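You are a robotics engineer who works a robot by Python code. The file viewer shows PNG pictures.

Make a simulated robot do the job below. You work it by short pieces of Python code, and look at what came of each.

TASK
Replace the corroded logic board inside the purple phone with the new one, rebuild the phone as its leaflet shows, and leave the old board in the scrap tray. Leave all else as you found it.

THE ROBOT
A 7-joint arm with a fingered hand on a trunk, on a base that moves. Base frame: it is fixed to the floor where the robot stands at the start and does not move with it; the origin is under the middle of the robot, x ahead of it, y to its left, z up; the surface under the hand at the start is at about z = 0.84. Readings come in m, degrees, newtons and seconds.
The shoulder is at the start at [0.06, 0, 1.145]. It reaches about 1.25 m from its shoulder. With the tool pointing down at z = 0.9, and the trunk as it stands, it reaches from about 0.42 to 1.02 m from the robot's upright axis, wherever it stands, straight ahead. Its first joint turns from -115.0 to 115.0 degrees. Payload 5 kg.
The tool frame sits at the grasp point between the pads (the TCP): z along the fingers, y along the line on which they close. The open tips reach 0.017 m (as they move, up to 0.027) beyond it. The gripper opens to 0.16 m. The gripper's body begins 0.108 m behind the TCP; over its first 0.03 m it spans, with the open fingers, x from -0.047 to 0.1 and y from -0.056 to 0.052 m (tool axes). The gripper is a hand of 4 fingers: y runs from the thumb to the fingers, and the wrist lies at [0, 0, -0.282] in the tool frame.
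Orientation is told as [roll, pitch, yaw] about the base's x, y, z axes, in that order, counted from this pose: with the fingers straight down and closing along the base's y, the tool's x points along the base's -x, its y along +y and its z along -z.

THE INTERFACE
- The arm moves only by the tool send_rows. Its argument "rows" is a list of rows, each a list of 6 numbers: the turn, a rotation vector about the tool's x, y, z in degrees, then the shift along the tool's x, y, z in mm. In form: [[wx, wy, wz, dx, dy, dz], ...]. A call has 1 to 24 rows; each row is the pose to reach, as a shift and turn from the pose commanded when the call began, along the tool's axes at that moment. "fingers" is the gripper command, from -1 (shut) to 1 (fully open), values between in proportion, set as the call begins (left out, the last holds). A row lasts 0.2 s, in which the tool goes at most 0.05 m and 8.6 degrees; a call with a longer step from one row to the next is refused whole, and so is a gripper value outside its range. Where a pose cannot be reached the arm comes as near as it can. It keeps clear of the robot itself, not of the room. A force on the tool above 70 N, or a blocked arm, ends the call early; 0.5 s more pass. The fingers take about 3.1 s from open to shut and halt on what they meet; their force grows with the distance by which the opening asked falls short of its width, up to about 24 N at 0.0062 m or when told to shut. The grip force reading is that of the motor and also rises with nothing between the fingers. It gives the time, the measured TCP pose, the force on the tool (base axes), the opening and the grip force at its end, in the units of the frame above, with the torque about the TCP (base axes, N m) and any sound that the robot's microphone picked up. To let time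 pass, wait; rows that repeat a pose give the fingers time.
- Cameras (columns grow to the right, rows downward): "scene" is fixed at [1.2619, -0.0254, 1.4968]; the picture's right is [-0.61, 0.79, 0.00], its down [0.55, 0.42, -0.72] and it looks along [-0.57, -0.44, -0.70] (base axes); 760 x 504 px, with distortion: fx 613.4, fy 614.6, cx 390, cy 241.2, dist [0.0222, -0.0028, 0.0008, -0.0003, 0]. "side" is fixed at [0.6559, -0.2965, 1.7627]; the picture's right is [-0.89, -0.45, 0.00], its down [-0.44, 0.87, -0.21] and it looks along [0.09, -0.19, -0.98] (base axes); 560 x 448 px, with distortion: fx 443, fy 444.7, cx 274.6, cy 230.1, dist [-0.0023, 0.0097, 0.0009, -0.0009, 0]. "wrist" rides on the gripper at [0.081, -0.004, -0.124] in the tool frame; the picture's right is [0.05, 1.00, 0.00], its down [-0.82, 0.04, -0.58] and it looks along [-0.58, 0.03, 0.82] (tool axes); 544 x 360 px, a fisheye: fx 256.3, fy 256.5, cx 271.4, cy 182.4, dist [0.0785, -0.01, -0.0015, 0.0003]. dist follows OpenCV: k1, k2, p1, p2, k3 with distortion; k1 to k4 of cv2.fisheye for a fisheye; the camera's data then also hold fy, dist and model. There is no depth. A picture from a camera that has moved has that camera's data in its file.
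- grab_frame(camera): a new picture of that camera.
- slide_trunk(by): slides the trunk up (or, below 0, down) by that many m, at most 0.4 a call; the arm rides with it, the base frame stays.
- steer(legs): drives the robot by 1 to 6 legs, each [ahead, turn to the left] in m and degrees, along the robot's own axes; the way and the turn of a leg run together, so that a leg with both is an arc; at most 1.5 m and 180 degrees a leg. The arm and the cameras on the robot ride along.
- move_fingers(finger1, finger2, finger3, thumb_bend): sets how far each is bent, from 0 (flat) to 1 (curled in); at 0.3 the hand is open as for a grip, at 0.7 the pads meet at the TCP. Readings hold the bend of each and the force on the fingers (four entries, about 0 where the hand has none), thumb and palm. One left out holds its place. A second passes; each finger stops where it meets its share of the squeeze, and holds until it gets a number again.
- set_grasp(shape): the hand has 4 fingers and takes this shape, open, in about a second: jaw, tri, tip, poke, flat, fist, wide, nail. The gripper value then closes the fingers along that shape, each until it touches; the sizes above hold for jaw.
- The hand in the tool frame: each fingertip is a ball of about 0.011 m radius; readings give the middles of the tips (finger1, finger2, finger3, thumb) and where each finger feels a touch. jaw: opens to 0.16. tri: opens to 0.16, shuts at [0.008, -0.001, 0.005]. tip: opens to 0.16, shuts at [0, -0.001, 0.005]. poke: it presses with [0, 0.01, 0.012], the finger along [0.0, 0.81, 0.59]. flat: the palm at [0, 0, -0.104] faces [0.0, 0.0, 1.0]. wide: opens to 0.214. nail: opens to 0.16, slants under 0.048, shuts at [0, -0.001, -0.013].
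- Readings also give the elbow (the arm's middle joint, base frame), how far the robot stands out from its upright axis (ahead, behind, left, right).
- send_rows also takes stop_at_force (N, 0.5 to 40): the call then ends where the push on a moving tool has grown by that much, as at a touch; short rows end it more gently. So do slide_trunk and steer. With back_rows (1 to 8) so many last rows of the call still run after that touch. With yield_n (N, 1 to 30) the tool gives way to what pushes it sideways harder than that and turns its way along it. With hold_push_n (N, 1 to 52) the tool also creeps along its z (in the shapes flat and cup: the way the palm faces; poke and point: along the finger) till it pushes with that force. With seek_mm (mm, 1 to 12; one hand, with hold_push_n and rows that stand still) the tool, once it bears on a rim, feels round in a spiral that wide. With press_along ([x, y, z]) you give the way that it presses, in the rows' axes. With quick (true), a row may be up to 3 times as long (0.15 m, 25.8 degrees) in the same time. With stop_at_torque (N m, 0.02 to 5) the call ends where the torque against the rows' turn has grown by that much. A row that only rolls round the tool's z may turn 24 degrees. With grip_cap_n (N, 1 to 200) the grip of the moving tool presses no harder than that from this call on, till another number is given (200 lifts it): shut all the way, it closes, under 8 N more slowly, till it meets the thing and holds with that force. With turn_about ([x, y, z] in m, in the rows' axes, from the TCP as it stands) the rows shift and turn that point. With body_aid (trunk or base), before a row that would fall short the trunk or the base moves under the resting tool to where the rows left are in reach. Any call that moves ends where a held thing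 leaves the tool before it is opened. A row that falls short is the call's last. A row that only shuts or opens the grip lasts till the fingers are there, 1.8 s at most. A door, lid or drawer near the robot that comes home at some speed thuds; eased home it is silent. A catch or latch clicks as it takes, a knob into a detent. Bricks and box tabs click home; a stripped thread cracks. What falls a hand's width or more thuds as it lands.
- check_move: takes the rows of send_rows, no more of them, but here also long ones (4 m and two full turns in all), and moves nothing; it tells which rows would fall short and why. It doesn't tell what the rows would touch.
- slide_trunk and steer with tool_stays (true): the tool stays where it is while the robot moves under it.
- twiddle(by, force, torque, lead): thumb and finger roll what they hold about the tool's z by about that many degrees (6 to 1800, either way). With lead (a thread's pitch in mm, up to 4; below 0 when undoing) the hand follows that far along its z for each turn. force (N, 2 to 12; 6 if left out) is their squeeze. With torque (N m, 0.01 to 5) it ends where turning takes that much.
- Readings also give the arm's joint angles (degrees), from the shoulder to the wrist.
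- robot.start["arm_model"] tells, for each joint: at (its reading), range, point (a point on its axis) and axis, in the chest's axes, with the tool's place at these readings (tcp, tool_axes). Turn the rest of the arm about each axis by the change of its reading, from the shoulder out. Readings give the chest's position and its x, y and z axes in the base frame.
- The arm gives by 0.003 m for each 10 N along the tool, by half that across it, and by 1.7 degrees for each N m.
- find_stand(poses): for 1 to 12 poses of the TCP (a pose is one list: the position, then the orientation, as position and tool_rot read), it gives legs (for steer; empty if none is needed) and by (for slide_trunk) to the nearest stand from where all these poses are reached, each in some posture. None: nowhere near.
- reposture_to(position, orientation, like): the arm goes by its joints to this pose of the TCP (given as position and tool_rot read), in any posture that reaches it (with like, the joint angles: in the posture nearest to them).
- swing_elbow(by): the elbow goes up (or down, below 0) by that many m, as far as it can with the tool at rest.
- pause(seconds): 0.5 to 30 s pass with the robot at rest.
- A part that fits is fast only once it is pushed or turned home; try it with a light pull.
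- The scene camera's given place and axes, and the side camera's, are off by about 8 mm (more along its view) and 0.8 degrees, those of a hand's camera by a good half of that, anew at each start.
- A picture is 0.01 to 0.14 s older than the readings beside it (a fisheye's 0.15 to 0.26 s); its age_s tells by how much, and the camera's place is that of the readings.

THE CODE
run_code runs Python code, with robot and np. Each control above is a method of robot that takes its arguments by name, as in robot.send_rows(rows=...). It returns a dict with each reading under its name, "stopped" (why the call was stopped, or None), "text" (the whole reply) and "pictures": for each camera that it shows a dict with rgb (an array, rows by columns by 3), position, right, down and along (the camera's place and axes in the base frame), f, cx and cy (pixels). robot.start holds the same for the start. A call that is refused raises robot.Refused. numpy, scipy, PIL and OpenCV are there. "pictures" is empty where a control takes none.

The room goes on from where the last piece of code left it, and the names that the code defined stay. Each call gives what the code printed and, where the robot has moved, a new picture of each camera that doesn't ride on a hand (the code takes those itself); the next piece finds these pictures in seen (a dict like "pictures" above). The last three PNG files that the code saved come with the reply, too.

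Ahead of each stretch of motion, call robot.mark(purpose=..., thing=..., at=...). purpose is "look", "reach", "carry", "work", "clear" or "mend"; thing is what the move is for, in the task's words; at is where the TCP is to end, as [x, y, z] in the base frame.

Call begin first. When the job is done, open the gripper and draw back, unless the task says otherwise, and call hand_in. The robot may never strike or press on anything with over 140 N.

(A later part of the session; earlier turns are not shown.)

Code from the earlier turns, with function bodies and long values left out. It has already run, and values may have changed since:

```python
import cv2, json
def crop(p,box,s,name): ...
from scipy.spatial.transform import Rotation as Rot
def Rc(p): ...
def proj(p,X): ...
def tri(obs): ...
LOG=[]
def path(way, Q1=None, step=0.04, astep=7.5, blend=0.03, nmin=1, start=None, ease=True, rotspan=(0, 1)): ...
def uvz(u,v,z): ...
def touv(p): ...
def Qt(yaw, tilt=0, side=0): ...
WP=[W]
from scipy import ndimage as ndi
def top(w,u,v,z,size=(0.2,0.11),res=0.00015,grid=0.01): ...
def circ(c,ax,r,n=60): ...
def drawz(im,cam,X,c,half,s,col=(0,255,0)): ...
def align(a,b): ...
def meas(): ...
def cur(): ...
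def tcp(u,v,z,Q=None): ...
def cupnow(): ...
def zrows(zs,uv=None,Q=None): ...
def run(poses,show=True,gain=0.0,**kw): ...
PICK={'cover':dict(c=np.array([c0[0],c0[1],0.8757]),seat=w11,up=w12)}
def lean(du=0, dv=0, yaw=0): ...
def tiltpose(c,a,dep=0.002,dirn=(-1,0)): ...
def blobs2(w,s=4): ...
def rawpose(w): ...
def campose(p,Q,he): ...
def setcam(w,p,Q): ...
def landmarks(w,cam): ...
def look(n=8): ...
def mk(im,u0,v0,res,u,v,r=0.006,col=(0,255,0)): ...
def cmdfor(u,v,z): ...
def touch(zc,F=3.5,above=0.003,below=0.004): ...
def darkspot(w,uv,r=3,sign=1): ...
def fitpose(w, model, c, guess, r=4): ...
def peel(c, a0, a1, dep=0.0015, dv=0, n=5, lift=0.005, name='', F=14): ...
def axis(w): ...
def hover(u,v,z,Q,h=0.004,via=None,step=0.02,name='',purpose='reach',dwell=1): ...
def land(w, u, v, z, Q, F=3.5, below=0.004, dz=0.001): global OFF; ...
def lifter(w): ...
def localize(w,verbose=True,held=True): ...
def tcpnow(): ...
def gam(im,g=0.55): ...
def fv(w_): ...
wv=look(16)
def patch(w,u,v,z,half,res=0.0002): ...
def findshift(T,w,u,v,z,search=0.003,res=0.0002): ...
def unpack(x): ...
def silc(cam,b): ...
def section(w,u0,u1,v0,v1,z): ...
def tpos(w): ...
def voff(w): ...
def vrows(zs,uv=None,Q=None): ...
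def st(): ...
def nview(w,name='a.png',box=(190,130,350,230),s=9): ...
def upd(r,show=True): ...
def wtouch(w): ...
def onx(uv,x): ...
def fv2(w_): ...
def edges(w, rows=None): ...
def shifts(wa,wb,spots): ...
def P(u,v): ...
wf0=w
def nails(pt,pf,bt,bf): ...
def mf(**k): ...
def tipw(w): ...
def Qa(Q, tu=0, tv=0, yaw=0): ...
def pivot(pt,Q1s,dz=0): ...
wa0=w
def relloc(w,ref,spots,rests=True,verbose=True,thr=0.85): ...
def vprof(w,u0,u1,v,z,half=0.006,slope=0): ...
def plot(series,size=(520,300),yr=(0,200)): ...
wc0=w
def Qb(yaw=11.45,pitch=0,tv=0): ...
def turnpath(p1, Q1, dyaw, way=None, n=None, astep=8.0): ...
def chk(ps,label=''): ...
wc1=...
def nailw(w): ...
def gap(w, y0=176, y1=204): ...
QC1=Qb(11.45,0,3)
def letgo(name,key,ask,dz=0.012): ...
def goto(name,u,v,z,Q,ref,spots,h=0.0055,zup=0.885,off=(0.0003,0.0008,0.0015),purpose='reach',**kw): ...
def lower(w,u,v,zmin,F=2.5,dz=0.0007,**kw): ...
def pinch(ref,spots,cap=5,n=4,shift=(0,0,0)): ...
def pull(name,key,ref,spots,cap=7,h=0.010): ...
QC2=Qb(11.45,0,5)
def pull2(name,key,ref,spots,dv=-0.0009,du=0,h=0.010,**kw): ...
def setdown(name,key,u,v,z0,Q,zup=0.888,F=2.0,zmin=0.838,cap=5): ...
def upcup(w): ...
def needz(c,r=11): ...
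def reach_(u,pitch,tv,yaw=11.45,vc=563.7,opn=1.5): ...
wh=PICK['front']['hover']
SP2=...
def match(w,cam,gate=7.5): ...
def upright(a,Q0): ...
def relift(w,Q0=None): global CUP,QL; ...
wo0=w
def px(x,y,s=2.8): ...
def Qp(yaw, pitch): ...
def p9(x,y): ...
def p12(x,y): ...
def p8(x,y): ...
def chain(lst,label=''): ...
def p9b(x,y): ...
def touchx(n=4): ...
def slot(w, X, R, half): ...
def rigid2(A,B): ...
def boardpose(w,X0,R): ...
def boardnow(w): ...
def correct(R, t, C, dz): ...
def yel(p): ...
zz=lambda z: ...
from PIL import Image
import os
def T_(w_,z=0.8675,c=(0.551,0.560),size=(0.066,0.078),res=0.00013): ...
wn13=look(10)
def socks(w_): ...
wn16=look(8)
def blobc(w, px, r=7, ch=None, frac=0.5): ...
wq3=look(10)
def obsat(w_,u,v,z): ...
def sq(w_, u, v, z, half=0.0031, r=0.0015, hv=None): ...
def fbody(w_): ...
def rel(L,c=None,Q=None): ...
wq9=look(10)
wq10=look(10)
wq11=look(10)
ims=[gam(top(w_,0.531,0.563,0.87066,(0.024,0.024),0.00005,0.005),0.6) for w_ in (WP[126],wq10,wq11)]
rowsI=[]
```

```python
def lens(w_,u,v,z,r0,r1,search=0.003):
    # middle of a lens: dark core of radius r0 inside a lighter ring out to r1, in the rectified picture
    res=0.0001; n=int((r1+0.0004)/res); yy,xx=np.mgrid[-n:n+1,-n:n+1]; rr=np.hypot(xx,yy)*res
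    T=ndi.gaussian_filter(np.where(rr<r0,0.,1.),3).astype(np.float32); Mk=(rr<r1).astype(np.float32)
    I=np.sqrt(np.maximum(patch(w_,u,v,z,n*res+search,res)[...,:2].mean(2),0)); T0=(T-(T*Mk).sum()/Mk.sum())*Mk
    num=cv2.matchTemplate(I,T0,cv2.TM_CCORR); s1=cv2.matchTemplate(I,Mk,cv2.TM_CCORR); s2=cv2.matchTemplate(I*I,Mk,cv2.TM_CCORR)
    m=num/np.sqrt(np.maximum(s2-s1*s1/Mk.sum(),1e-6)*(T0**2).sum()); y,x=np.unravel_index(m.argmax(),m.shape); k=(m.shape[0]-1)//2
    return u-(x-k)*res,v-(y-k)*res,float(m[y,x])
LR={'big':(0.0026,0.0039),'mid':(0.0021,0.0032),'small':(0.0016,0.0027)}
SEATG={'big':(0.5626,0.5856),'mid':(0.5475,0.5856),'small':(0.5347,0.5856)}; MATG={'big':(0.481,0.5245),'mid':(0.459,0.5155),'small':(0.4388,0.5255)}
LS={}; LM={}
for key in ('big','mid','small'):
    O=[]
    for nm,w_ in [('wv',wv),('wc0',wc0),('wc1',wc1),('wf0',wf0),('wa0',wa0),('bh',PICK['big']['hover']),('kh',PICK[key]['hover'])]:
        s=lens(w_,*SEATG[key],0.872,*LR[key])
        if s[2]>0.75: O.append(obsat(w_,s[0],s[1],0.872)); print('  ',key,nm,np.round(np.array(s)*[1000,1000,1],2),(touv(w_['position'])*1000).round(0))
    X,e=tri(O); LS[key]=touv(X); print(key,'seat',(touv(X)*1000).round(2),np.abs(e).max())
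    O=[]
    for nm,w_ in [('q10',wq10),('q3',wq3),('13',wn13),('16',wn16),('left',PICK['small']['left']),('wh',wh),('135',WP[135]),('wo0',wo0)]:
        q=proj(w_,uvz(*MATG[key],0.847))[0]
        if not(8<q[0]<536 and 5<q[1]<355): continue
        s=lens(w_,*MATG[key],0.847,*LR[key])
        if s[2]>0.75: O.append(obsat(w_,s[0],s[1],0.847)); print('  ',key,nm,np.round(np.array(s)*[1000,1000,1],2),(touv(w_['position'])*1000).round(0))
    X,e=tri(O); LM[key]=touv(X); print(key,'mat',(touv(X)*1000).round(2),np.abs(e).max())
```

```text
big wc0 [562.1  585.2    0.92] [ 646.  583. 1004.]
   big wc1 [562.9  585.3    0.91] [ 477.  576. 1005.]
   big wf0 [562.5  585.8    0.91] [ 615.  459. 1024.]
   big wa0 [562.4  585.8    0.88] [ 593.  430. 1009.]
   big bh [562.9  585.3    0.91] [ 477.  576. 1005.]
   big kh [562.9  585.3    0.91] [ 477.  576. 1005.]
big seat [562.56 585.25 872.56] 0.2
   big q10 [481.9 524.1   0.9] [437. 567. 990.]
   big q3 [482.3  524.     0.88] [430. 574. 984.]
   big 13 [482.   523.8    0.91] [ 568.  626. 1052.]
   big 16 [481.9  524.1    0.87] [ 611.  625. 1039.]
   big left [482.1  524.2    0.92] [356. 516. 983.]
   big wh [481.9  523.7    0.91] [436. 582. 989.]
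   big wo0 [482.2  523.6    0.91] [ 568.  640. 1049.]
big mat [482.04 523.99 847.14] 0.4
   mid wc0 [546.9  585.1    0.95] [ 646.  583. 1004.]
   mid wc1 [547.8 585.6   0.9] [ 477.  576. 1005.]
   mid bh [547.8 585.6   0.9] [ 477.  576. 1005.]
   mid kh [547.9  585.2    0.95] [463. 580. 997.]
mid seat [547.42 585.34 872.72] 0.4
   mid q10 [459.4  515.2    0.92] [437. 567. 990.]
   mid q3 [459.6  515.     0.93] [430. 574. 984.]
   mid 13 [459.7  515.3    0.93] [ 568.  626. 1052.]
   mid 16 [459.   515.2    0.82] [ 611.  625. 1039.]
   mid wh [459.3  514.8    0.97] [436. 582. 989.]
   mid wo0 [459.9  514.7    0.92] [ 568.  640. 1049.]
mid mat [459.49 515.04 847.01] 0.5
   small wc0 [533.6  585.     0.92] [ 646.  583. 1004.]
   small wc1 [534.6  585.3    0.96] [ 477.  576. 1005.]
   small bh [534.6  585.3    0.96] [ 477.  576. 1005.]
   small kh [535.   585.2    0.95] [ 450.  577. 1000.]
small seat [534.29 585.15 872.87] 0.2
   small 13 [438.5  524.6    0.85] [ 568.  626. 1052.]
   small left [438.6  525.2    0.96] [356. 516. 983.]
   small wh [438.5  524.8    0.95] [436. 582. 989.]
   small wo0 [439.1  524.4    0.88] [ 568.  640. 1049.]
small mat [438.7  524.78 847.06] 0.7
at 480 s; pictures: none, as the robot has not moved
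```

```python
GO={'big':np.array([-0.2,1.0,4.7])*1e-3,'mid':np.array([-1.3,1.5,4.7])*1e-3,'small':np.array([-2.2,0.75,4.6])*1e-3}
QK={'big':QC1,'mid':QC2,'small':QC2}; ASK={'big':0.0085,'mid':0.0072,'small':0.0055}; NAME={'big':'large rear camera','mid':'middle rear camera','small':'small rear camera'}
SP4=[s for s in SP2 if s[2]>0.849]
def lensnow(w_,key,z,g):
    s=lens(w_,g[0],g[1],z,*LR[key]); print('   lens',np.round(np.array(s)*[1000,1000,1],2),'z %.2f'%(z*1000)); return np.array([s[0],s[1],z])
def tomat(key):
    g=LM[key]-GO[key]; c=tcpnow(); robot.mark(purpose='reach',thing=NAME[key],at=list(uvz(*g)))
    ps=path([uvz(c[0],c[1],0.886),uvz(g[0]+0.002,g[1],0.886),uvz(g[0],g[1]+0.0006,0.860),uvz(g[0],g[1]+0.0006,0.8495)],QK[key],step=0.022,blend=0.016,rotspan=(0.1,0.7))
    run(ps+ps[-1:],fingers=fv(ASK[key]),grip_cap_n=200); st(); w=look(10); L=lensnow(w,key,LM[key][2],LM[key]); print('   lens-tcp',((L-tpos(w))*1000).round(2)); nailw(w); return w,L
ws0,L=tomat('small'); nview(ws0,'a.png',(215,125,325,215),10)
```

```text
t 482.8 cup [441.6 521.1 848.6] rot [-4.7, -0.2, 11.2] Fuv [-0.7  0.2 -0.8] T [-0.03, 0.0, 0.02] w 0.0051 stop None
   meas-cmd [ 0.7 -3.5 -0.9]
   tips [-0.0004, 0.0133, -0.0103] [-0.0006, -0.0143, -0.0139] touch None ff [0.0, 0.2, 0.0, 0.1, 0.0, 0.0] 0.1 bend [0.01, 0.73, 0.02, 0.6] idle [0.0299, 0.1255, -0.0143]
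  loc n=3+0 rms 0.38 cmd [440.9 524.6 849.5] vis-cmd [-0.15 -3.06 -0.16] [ 0.31 -0.05 -0.23]
   lens [438.8  524.98   0.96] z 847.06
   lens-tcp [-1.95  3.41 -2.28]
    nails: thumb [440.7 526.5 851. ] finger [440.8 516.5 851.3]
at 483 s; pictures: scene, side, a.png
```

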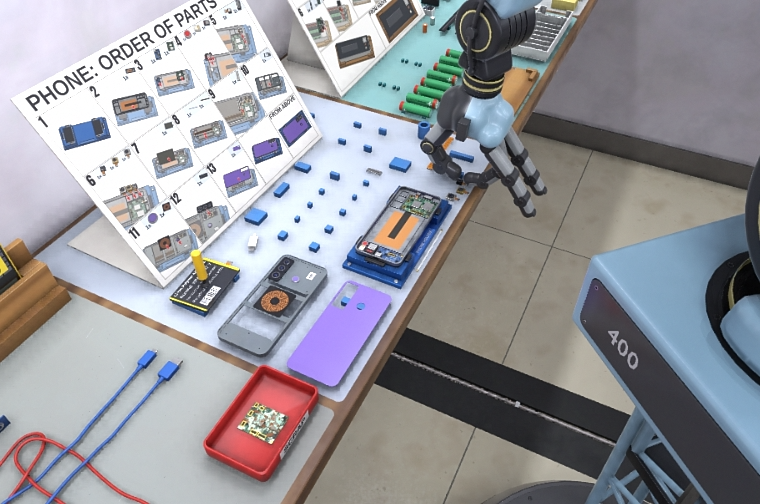

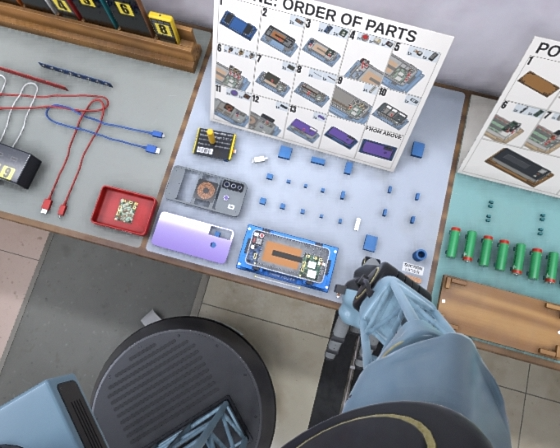

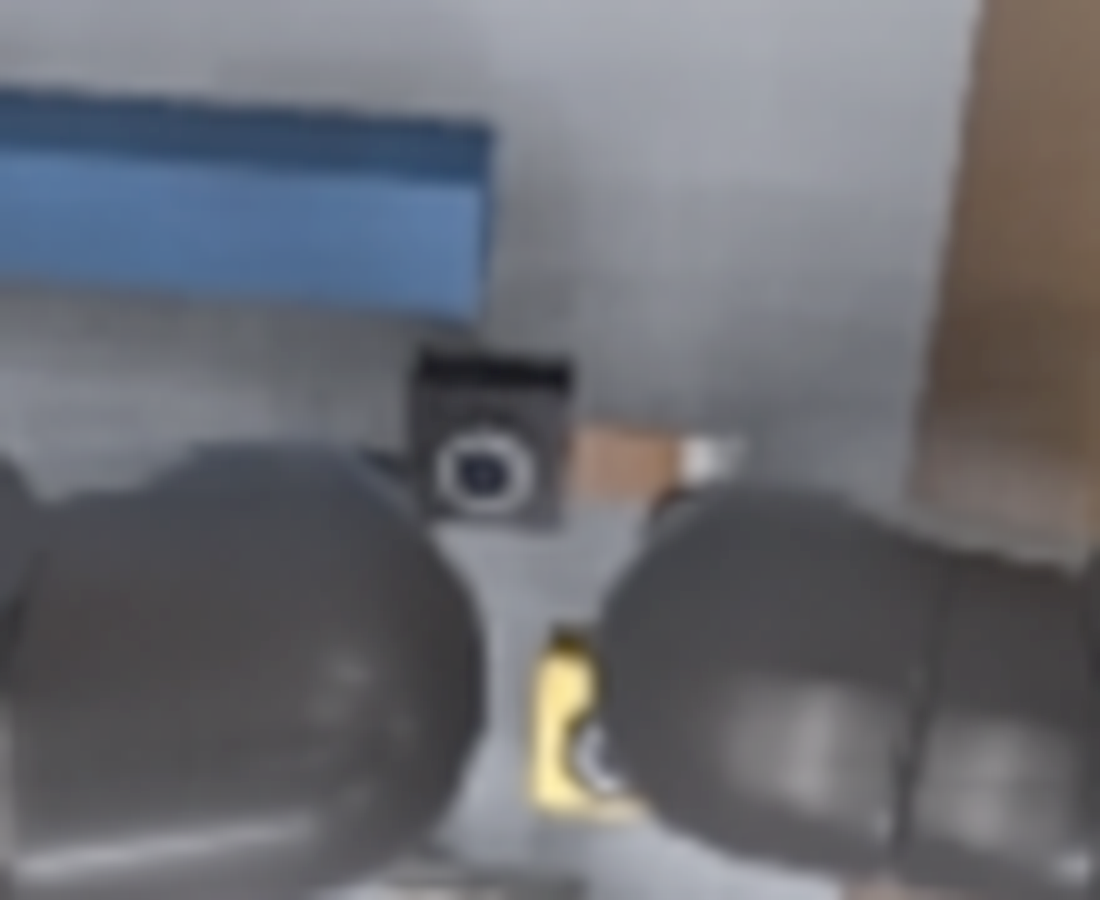

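```python
def center(key,w,L,z,**kw):
    d=(L-GO[key])-tpos(w); d[2]=z-tpos(w)[2]; d*=1000
    r=run(rel([(d[0]*0.6,d[1]*0.6,d[2]*0.3),(d[0],d[1],d[2]*0.7),tuple(d),tuple(d)]),**kw); st()
    w=look(10); L=lensnow(w,key,LM[key][2],L); print('   lens-tcp',((L-tpos(w))*1000).round(2),'want',GO[key]*1000); nailw(w); return w,L
ws1,L=center('small',ws0,L,0.8462,fingers=fv(0.0068)); nview(ws1,'a.png',(215,125,325,215),10)
```

```text
t 483.7 cup [442.  524.5 844.9] rot [-4.7, -0.2, 11.2] Fuv [-0.3  0.   0.1] T [-0.01, 0.03, 0.01] w 0.0061 stop None
   meas-cmd [ 0.8 -2.8 -1.5]
   tips [0.0, 0.0149, -0.0106] [-0.0004, -0.0162, -0.0137] touch None ff [0.1, 0.0, 0.0, 0.0, 0.0, 0.0] 0.2 bend [0.01, 0.73, 0.02, 0.59] idle [0.0299, 0.1255, -0.0143]
  loc n=4+0 rms 0.46 cmd [441.1 527.3 846.4] vis-cmd [-0.04 -1.66  0.7 ] [ 0.33 -0.04 -0.18]
   lens [438.4  525.08   0.96] z 847.06
   lens-tcp [-2.71 -0.55 -0.01] want [-2.2   0.75  4.6 ]
    nails: thumb [441.1 532.5 848.9] finger [441.1 519.  848.9]
at 484 s; pictures: scene, side, a.png
```

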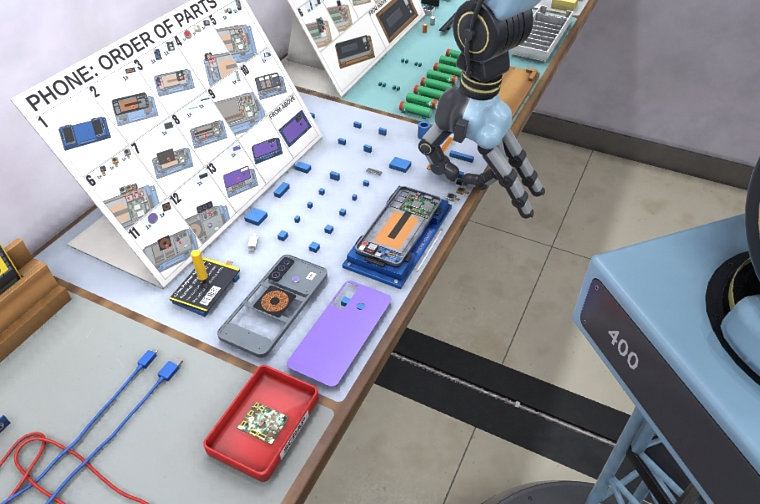

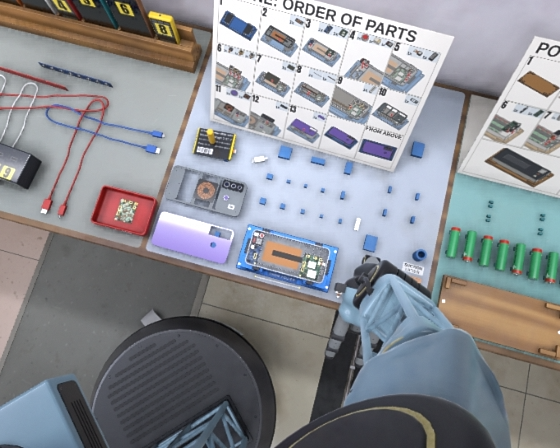

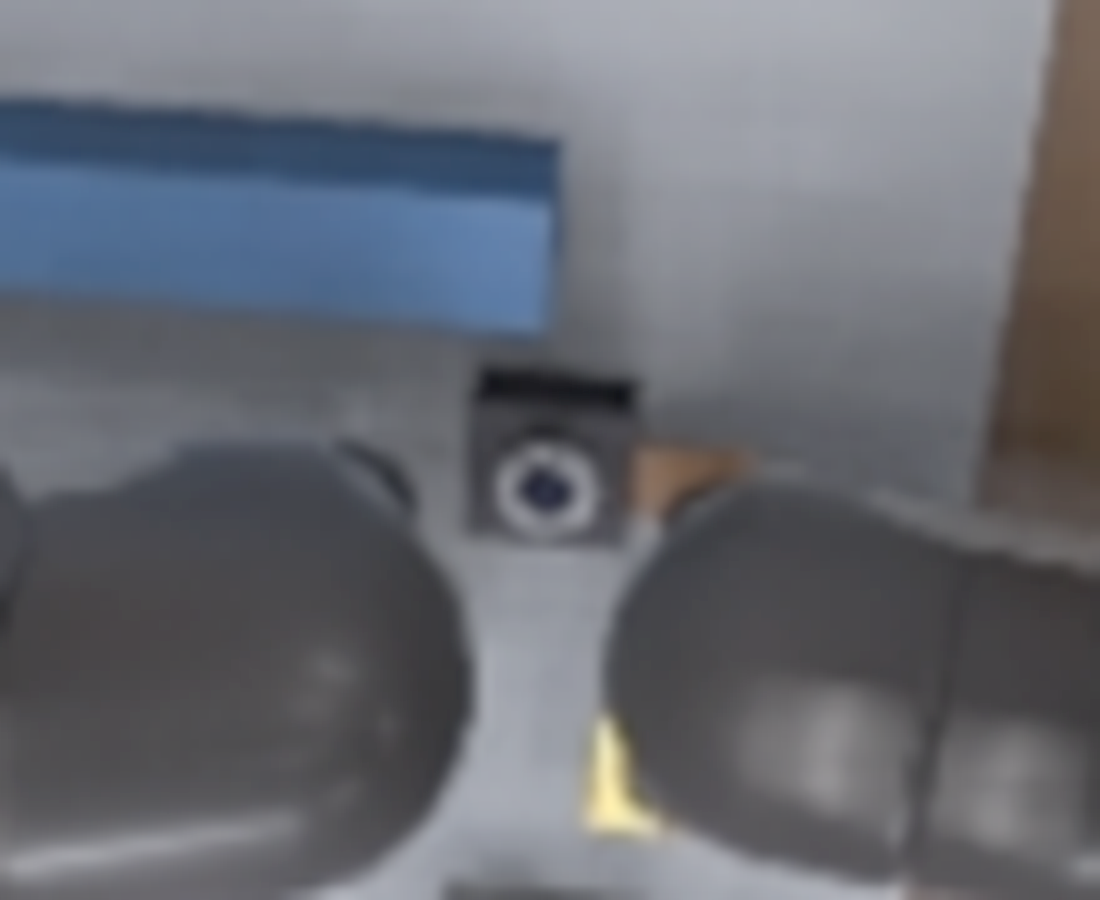

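```python
def down(key,w,L,z,k=0.6,F=2.3):
    d=(L-GO[key])-tpos(w); d[2]=z-tpos(w)[2]; d*=1000; n=int(np.ceil(-d[2]/0.9))
    r=run(rel([(d[0]*k*min(1,(i+1)/2),d[1]*k*min(1,(i+1)/2),d[2]*min(1,(i+1)/n)) for i in range(n+1)]),stop_at_force=F); st()
    w=look(10); L=lensnow(w,key,LM[key][2],L); print('   lens-tcp',((L-tpos(w))*1000).round(2),'want',GO[key]*1000); nailw(w); return w,L
ws2,L=down('small',ws1,L,0.8430)
def cmp(*ws,box=(235,140,305,200),s=7):
    Image.fromarray(np.hstack([gam(Image.fromarray(w_['rgb']).crop(box).resize(((box[2]-box[0])*s,(box[3]-box[1])*s),Image.LANCZOS),0.65) for w_ in ws])).save('a.png')
cmp(PICK['small']['seat'],PICK['small']['rest'],ws2)
```

```text
t 485.1 cup [442.8 525.4 840.9] rot [-4.7, -0.2, 11.2] Fuv [ 0.3 -1.2 -0.2] T [-0.01, 0.02, 0.02] w 0.0065 stop None
   meas-cmd [ 2.  -1.1 -1.4]
   tips [-0.0006, 0.0144, -0.0115] [-0.0004, -0.0162, -0.0137] touch None ff [0.1, 0.1, 0.0, 0.0, 0.0, 0.0] 0.1 bend [0.01, 0.73, 0.02, 0.59] idle [0.0299, 0.1255, -0.0143]
  loc n=3+0 rms 0.38 cmd [440.8 526.5 842.3] vis-cmd [ 0.2  -1.36 -0.05] [ 0.32 -0.05 -0.15]
   lens [438.6  524.58   0.96] z 847.06
   lens-tcp [-2.44 -0.57  4.8 ] want [-2.2   0.75  4.6 ]
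    nails: thumb [441.  532.  844.1] finger [441.1 519.  844.2]
at 485 s; pictures: scene, side, a.png
```

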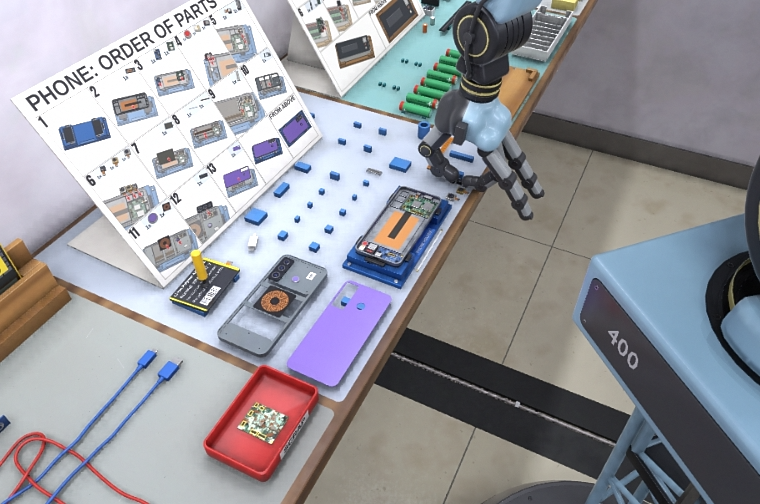

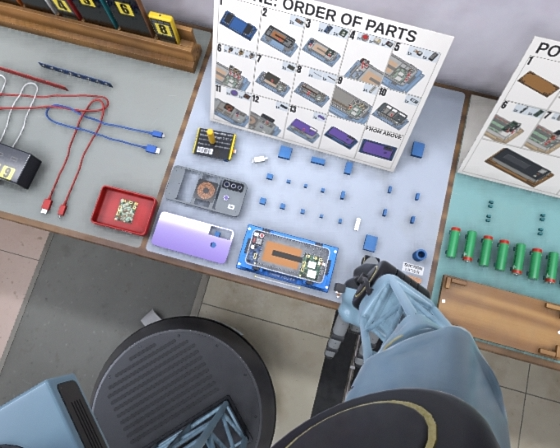

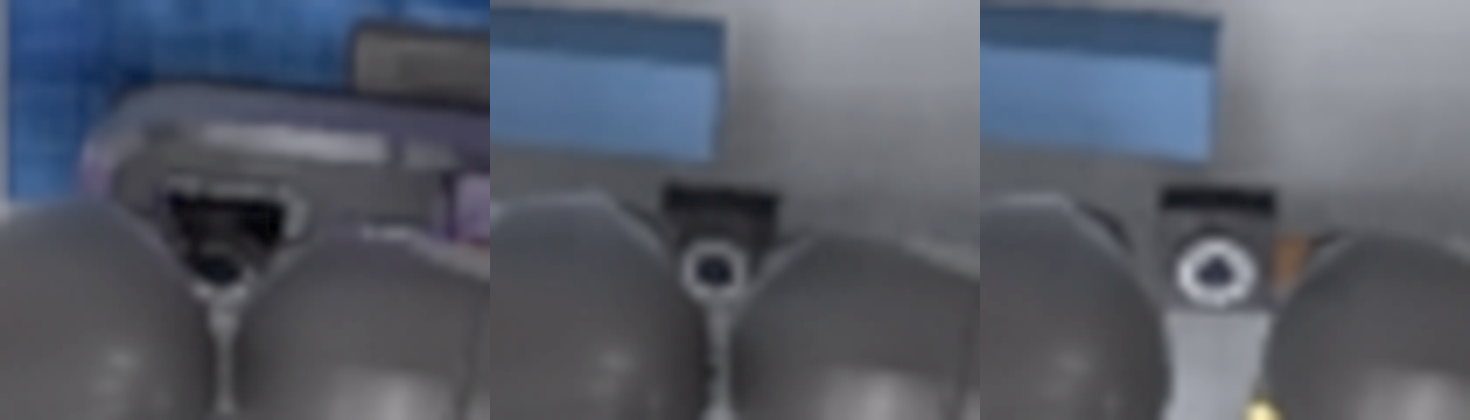

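```python
HOLD={}
def grip(key,L,cap=7,shift=(0,0,0),n=4):
    r=run(rel([shift]*n),fingers=-1,grip_cap_n=cap); st(); w=look(10); L=lensnow(w,key,LM[key][2],L); o=L-tpos(w); print('   lens-tcp',(o*1000).round(2)); HOLD[key]=dict(o=o,pic=w); return w,L
ws3,L=grip('small',L,shift=(0,-0.5,0.1)); cmp(PICK['small']['seat'],PICK['small']['rest'],ws3)
```

```text
t 486.8 cup [442.9 525.4 840.9] rot [-4.7, -0.2, 11.2] Fuv [-0.1  0.2  0. ] T [0.01, 0.01, -0.03] w 0.0022 stop None
   >> mean force: [-0.12, 0.15, 0.54]
   meas-cmd [ 2.1 -0.6 -1.5]
   tips [0.0002, 0.0109, -0.0124] [-0.0001, -0.0146, -0.0143] touch [None, [0.0029, 0.0053, -0.0018], None, [0.0017, -0.006, -0.001]] ff [0.0, 5.9, 0.0, 0.0, 5.2, 0.1] 6.8 bend [0.17, 0.74, 0.22, 0.86] idle [0.0301, 0.1054, 0.0006]
  loc n=3+0 rms 0.30 cmd [440.8 526.  842.4] vis-cmd [ 0.32 -0.96 -1.01] [ 0.32 -0.09 -0.19]
   lens [438.8  524.88   0.94] z 847.06
   lens-tcp [-2.36 -0.17  5.67]
at 487 s; pictures: scene, side, a.png
```

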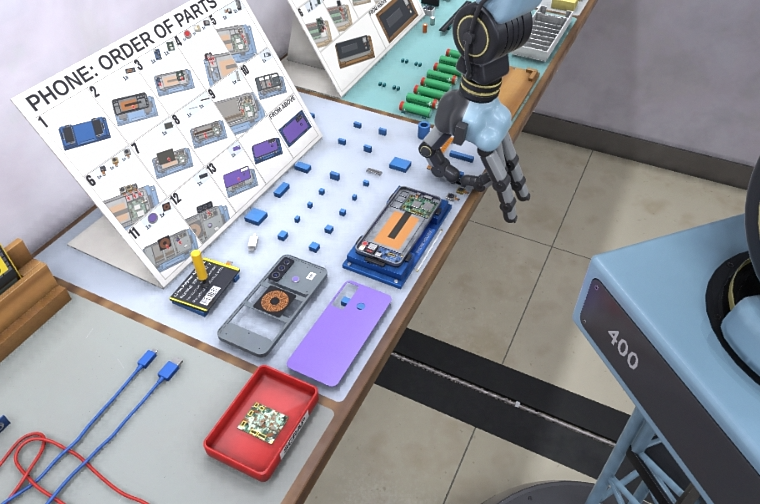

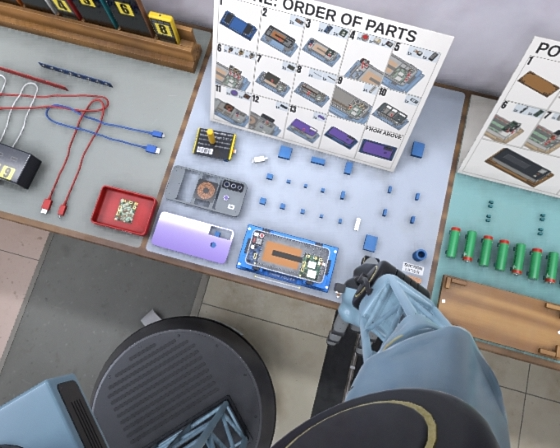

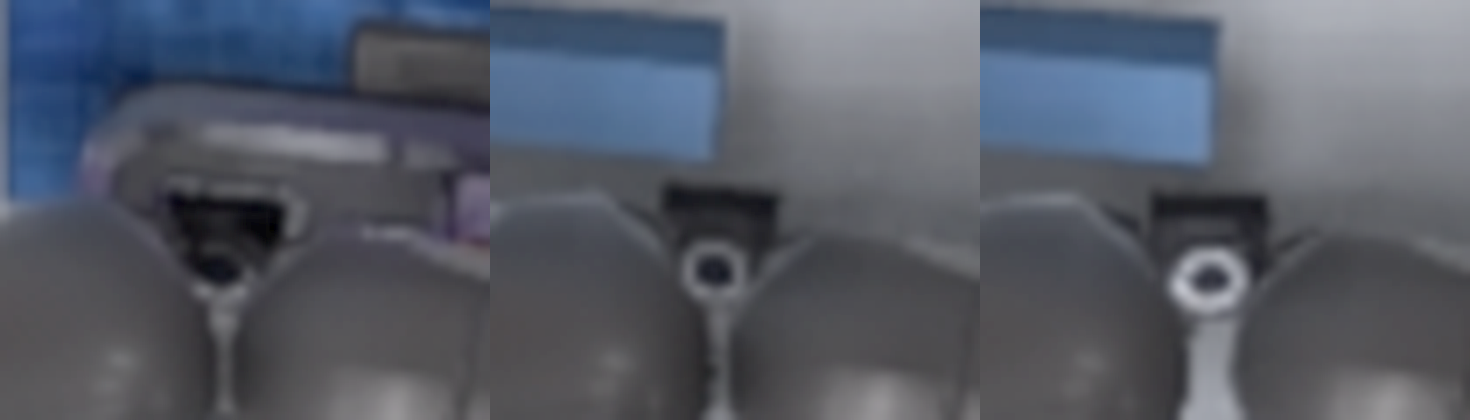

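```python
SP5=SP4+[(0.5269,0.5638,0.8706,0.004),(0.527,0.546,0.8695,0.006),(0.502,0.560,0.8498,0.006)]
def held(key,w,ref=None):
    relloc(w,ref or PICK[key]['up'],SP5); o=HOLD[key]['o']; g=tpos(w)+o; L=lensnow(w,key,g[2],g); print('   lens-tcp',((L-tpos(w))*1000).round(2),'off seat',((L-LS[key])*1000).round(2)); return L-LS[key]
def toseat(key,h=0.0055,bias=(0,0)):
    g=LS[key]-HOLD[key]['o']; c=tcpnow(); robot.mark(purpose='carry',thing=NAME[key],at=list(uvz(*g))); g=g+[bias[0],bias[1],0]
    ps=path([uvz(c[0],c[1],0.886),uvz(g[0]-0.002,g[1],0.888),uvz(g[0],g[1],g[2]+h+0.003),uvz(g[0],g[1],g[2]+h)],QK[key],step=0.02,blend=0.014)
    run(ps+ps[-1:]); st(); w=look(10); return w,held(key,w)
ws4,e=toseat('small',bias=(-0.0005,0.0008)); cmp(PICK['small']['up'],ws3,ws4)
```

```text
t 489.9 cup [536.2 582.7 871.7] rot [-4.7, -0.2, 11.2] Fuv [ 0.1 -0.7 -0.1] T [0.01, 0.02, 0.0] w 0.0025 stop None
   meas-cmd [ 0.  -3.4 -1. ]
   tips [0.0002, 0.0109, -0.0124] [-0.0001, -0.0146, -0.0143] touch [None, [0.0023, 0.0051, -0.0022], None, [0.0016, -0.0058, -0.0023]] ff [0.1, 5.7, 0.0, 0.1, 5.0, 0.1] 7.0 bend [0.16, 0.74, 0.24, 0.85] idle [0.0291, 0.1063, -0.0002]
  loc n=7+0 rms 0.69 cmd [536.2 586.1 872.7] vis-cmd [-0.15 -0.82 -1.38] [ 0.26 -0.04 -0.27]
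  rel n=6+5 rms 1.19 tcp [535.92 585.66 871.28] vis-cmd [-0.24 -0.46 -1.42] [ 0.43 -0.07 -0.19]
   lens [533.45 585.59   0.91] z 876.95
   lens-tcp [-2.46 -0.07  5.67] off seat [-0.84  0.44  4.08]
at 490 s; pictures: scene, side, a.png
```

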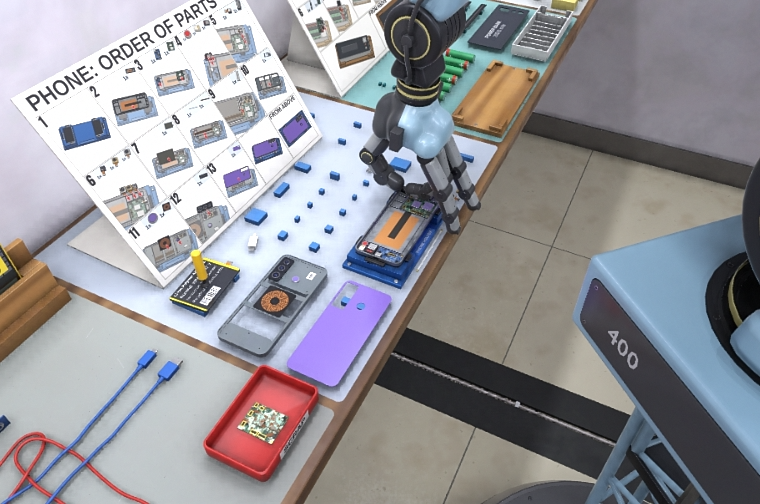

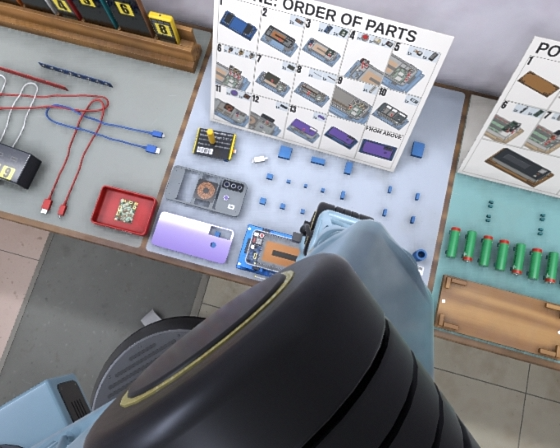

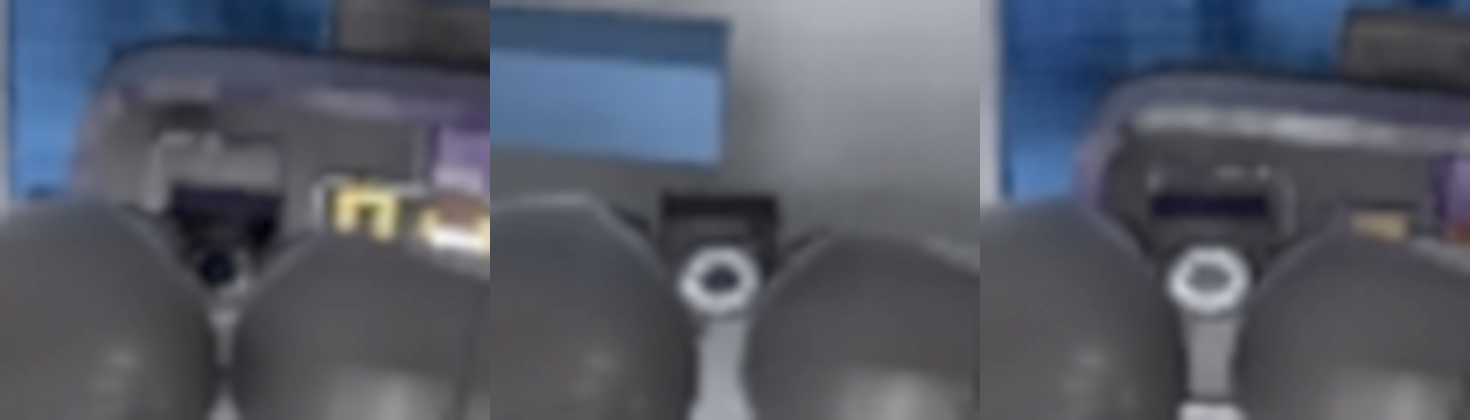

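```python
def nudge(key,e,h,k=1.0):
    d=-e*1000*k; d[2]=h-e[2]*1000
    r=run(rel([(d[0]*0.7,d[1]*0.7,d[2]*0.4),tuple(d),tuple(d)]),stop_at_force=2.5); st(); w=look(10); return w,held(key,w,PICK[key]['seat'])
ws5,e=nudge('small',e,2.2); cmp(PICK['small']['seat'],ws4,ws5)
```

```text
t 490.7 cup [536.4 584.6 869.4] rot [-4.7, -0.2, 11.2] Fuv [-0.2 -0.  -0.3] T [-0.02, 0.03, 0.03] w 0.0025 stop None
   meas-cmd [-0.6 -1.1 -1.4]
   tips [0.0002, 0.0109, -0.0124] [-0.0001, -0.0146, -0.0143] touch [None, [0.0029, 0.005, -0.002], None, [0.0027, -0.0062, -0.0018]] ff [0.0, 5.7, 0.0, 0.1, 5.1, 0.0] 6.9 bend [0.16, 0.74, 0.24, 0.85] idle [0.0291, 0.1063, -0.0002]
  loc n=6+0 rms 0.78 cmd [537.  585.7 870.8] vis-cmd [-0.33 -0.39 -0.98] [ 0.29 -0.03 -0.23]
  rel n=5+8 rms 2.82 tcp [536.94 585.34 869.84] vis-cmd [-0.06 -0.34 -0.98] [ 0.35  0.05 -0.27]
   lens [534.57 585.27   0.9 ] z 875.51
   lens-tcp [-2.36 -0.07  5.67] off seat [0.28 0.12 2.64]
at 491 s; pictures: scene, side, a.png
```

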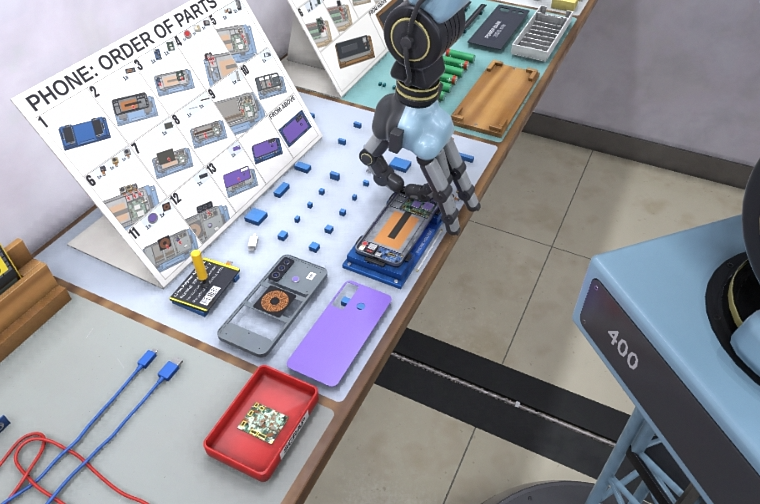

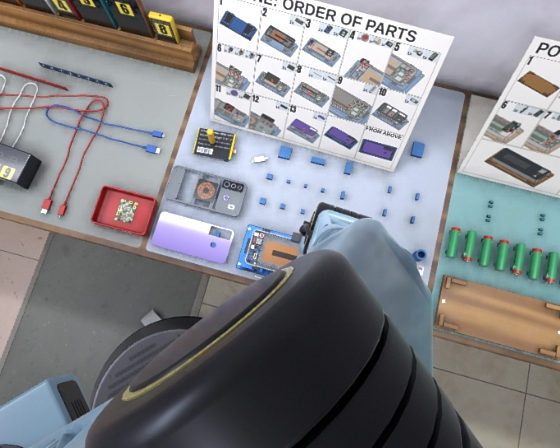

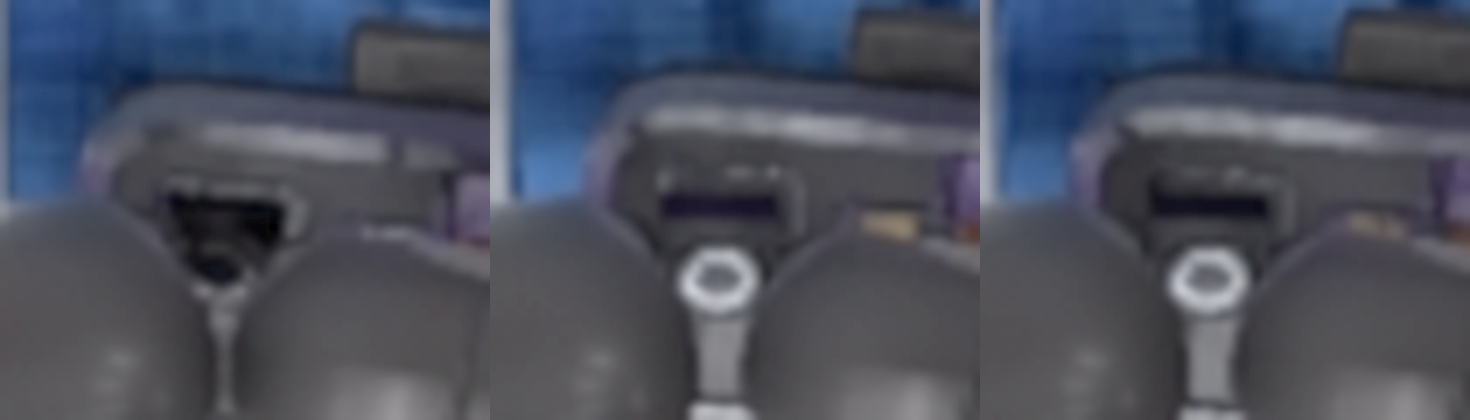

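```python
def press(key,e,F=3.0,over=1.6,k=0.7):
    c=tcpnow(); robot.mark(purpose='work',thing=NAME[key],at=list(uvz(*(LS[key]-HOLD[key]['o']))))
    d=-e*1000*k; n=int(np.ceil((e[2]*1000+over)/0.5))
    r=run(rel([(d[0],d[1],-0.5*(i+1)) for i in range(n)]),stop_at_force=F); st(); w=look(10); tipw(w); return w,held(key,w,PICK[key]['seat'])
ws6,e=press('small',e); cmp(PICK['small']['seat'],ws5,ws6)
```

```text
t 492.6 cup [537.1 584.3 868. ] rot [-4.7, -0.2, 11.2] Fuv [-0.7 -0.7  0.7] T [0.01, -0.01, -0.01] w 0.0021 stop stopped in row 7: the force on the tool changed by as much as was asked; the commanded pose now lies on the row's line, as far along as the tool got
   >> stopped in row 7: the force on the tool changed by as much as was asked; the commanded pose now lies on the row's line, as far along as the tool got
   tips [0.0002, 0.0109, -0.0124] [-0.0001, -0.0146, -0.0143] touch [None, [0.002, 0.0056, -0.0027], None, [0.0022, -0.0056, -0.0024]] ff [0.1, 6.7, 0.0, 0.1, 6.0, 0.1] 7.3 bend [0.16, 0.74, 0.24, 0.85] idle [0.0291, 0.1063, -0.0002]
  loc n=6+0 rms 0.85 cmd [536.8 585.6 868. ] vis-cmd [-0.2  -0.32  0.36] [ 0.34  0.03 -0.23]
    ball centres: finger [536.4 573.4 879.8] thumb [536.6 598.7 883.8]
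    contact [534.6 579.5 870.6]
    contact [534.4 590.7 871.2]
  rel n=5+7 rms 1.04 tcp [536.83 585.25 868.32] vis-cmd [ 0.03 -0.35  0.32] [ 0.37  0.03 -0.24]
   lens [534.47 585.18   0.73] z 873.99
   lens-tcp [-2.36 -0.07  5.67] off seat [0.17 0.03 1.12]
at 493 s; pictures: scene, side, a.png
```

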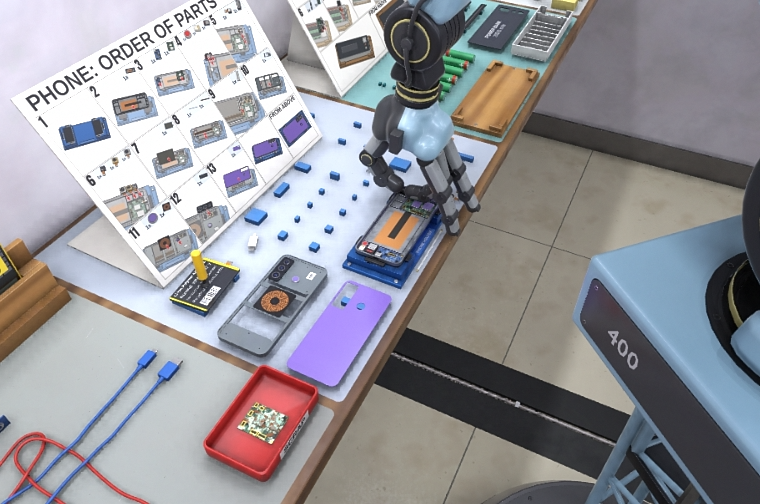

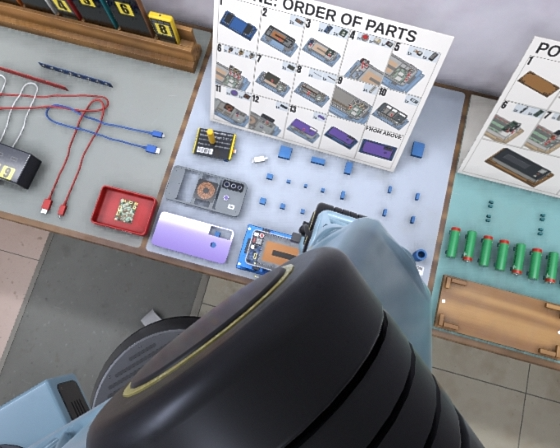

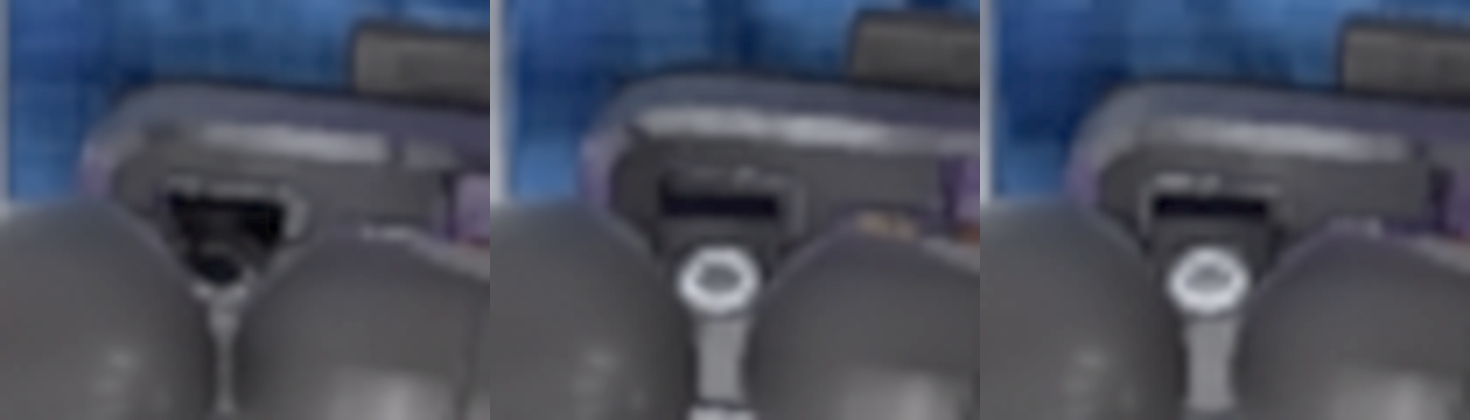

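```python
r=run(rel([(0,0,-0.5),(0,0,-1.0),(0,0,-1.5),(0,0,-1.5),(0,0,-1.5)])); st(); ws7=look(10); tipw(ws7); e=held('small',ws7,PICK['small']['seat']); cmp(PICK['small']['seat'],ws6,ws7)
```

```text
t 493.7 cup [537.1 584.3 867.8] rot [-4.7, -0.2, 11.2] Fuv [-0.3 -0.2  2.3] T [-0.01, -0.01, -0.01] w 0.0028 stop None
   >> mean force: [0.28, -0.01, 2.99]
   meas-cmd [ 0.3 -1.3  0.6]
   tips [0.0002, 0.0109, -0.0124] [-0.0001, -0.0146, -0.0143] touch [None, [0.0015, 0.0047, -0.002], None, [0.0024, -0.0074, -0.0029]] ff [0.0, 7.3, 0.0, 0.1, 7.4, 0.1] 7.4 bend [0.16, 0.74, 0.24, 0.86] idle [0.0291, 0.1063, -0.0002]
  loc n=6+0 rms 0.75 cmd [536.8 585.6 866.5] vis-cmd [-0.15 -0.27  1.76] [ 0.32  0.06 -0.25]
    ball centres: finger [536.5 573.5 879.7] thumb [536.7 598.7 883.7]
    contact [535.2 580.5 869.9]
    contact [534.2 592.5 871.8]
  rel n=5+8 rms 2.40 tcp [536.94 585.38 868.08] vis-cmd [ 0.13 -0.21  1.58] [ 0.36  0.02 -0.27]
   lens [534.68 585.31   0.25] z 873.74
   lens-tcp [-2.26 -0.07  5.67] off seat [0.38 0.16 0.88]
at 494 s; pictures: scene, side, a.png
```

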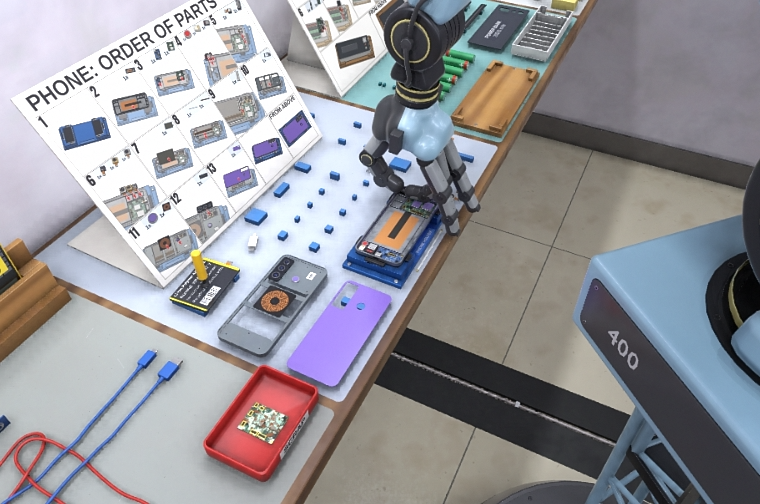

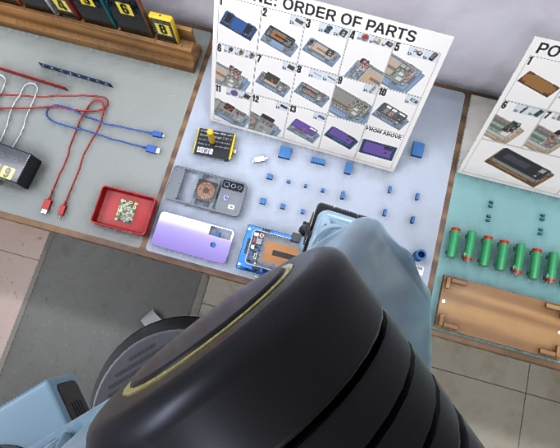

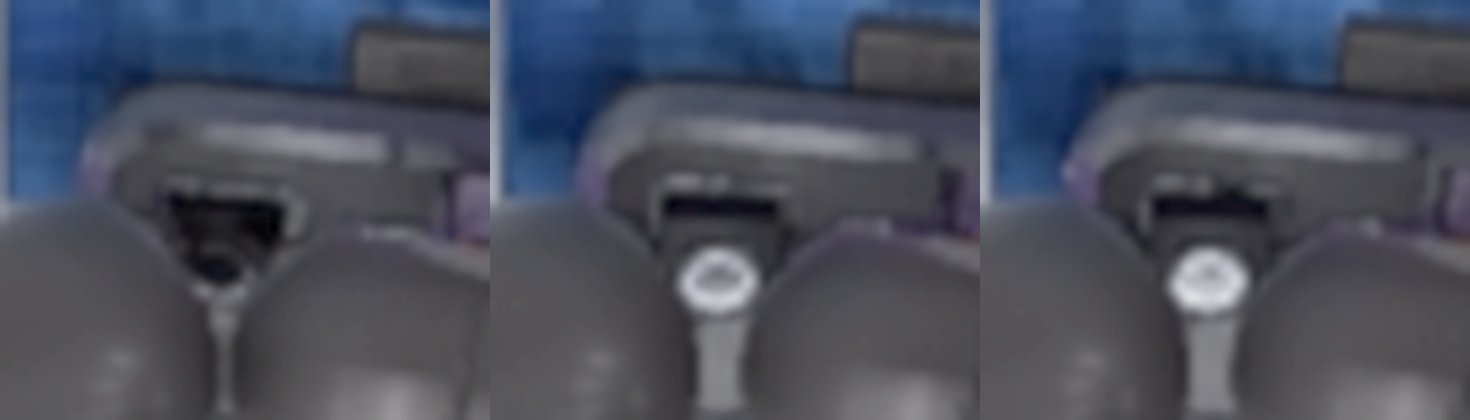

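```python
def padover(key,w,ask,unload=1.3):
    c=tcpnow(); o=voff(w); o[2]=-0.0003
    run(rel([(0,0,unload*0.6),(0,0,unload)]))
    g=LS[key]+[0.0003,0.0045+0.011+(ask-0.0062)/2-0.0002,0.0008+0.0012]-o; robot.mark(purpose='work',thing=NAME[key],at=list(uvz(g[0],g[1],g[2]-0.001)))
    c=tcpnow(); Q=cur()[1]
    ps=[(uvz(*c),Q)]*2+path([uvz(c[0],c[1],g[2]+0.005),uvz(g[0],g[1],g[2]+0.0045),uvz(g[0],g[1],g[2]+0.002)],Q,step=0.006,blend=0.003)
    run(ps+ps[-1:],fingers=fv(ask),grip_cap_n=200); st()
    w=look(10); relloc(w,PICK[key]['up'],SP5); tipw(w); return w
ws8=padover('small',ws7,0.0062); nview(ws8,'a.png',(215,125,325,215),10)
```

```text
t 494.4 cup [536.6 583.3 868.2] rot [-4.7, -0.2, 11.2] Fuv [1.  0.5 1.4] T [-0.01, 0.01, 0.04] w 0.0025 stop None
   meas-cmd [-0.4 -2.3 -0. ]
t 496.8 cup [534.  599.8 877.4] rot [-4.7, -0.2, 11.2] Fuv [ 0.5 -0.7  0. ] T [-0.02, -0.02, 0.03] w 0.0064 stop None
   meas-cmd [-0.5 -0.8  0.2]
   tips [0.0003, 0.0139, -0.011] [-0.0009, -0.016, -0.0142] touch None ff [0.1, 0.0, 0.0, 0.0, 0.1, 0.1] 0.0 bend [0.01, 0.73, 0.01, 0.59] idle [0.0302, 0.1252, -0.0149]
  loc n=6+0 rms 1.12 cmd [534.5 600.7 877.2] vis-cmd [-0.69  0.09  0.88] [ 0.36 -0.06 -0.23]
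  rel n=4+6 rms 2.86 tcp [533.59 600.61 877.91] vis-cmd [-0.87 -0.06  0.75] [ 0.31 -0.09 -0.18]
    ball centres: finger [533.3 585.8 887.7] thumb [534.4 615.4 893.4]
at 497 s; pictures: scene, side, a.png
```

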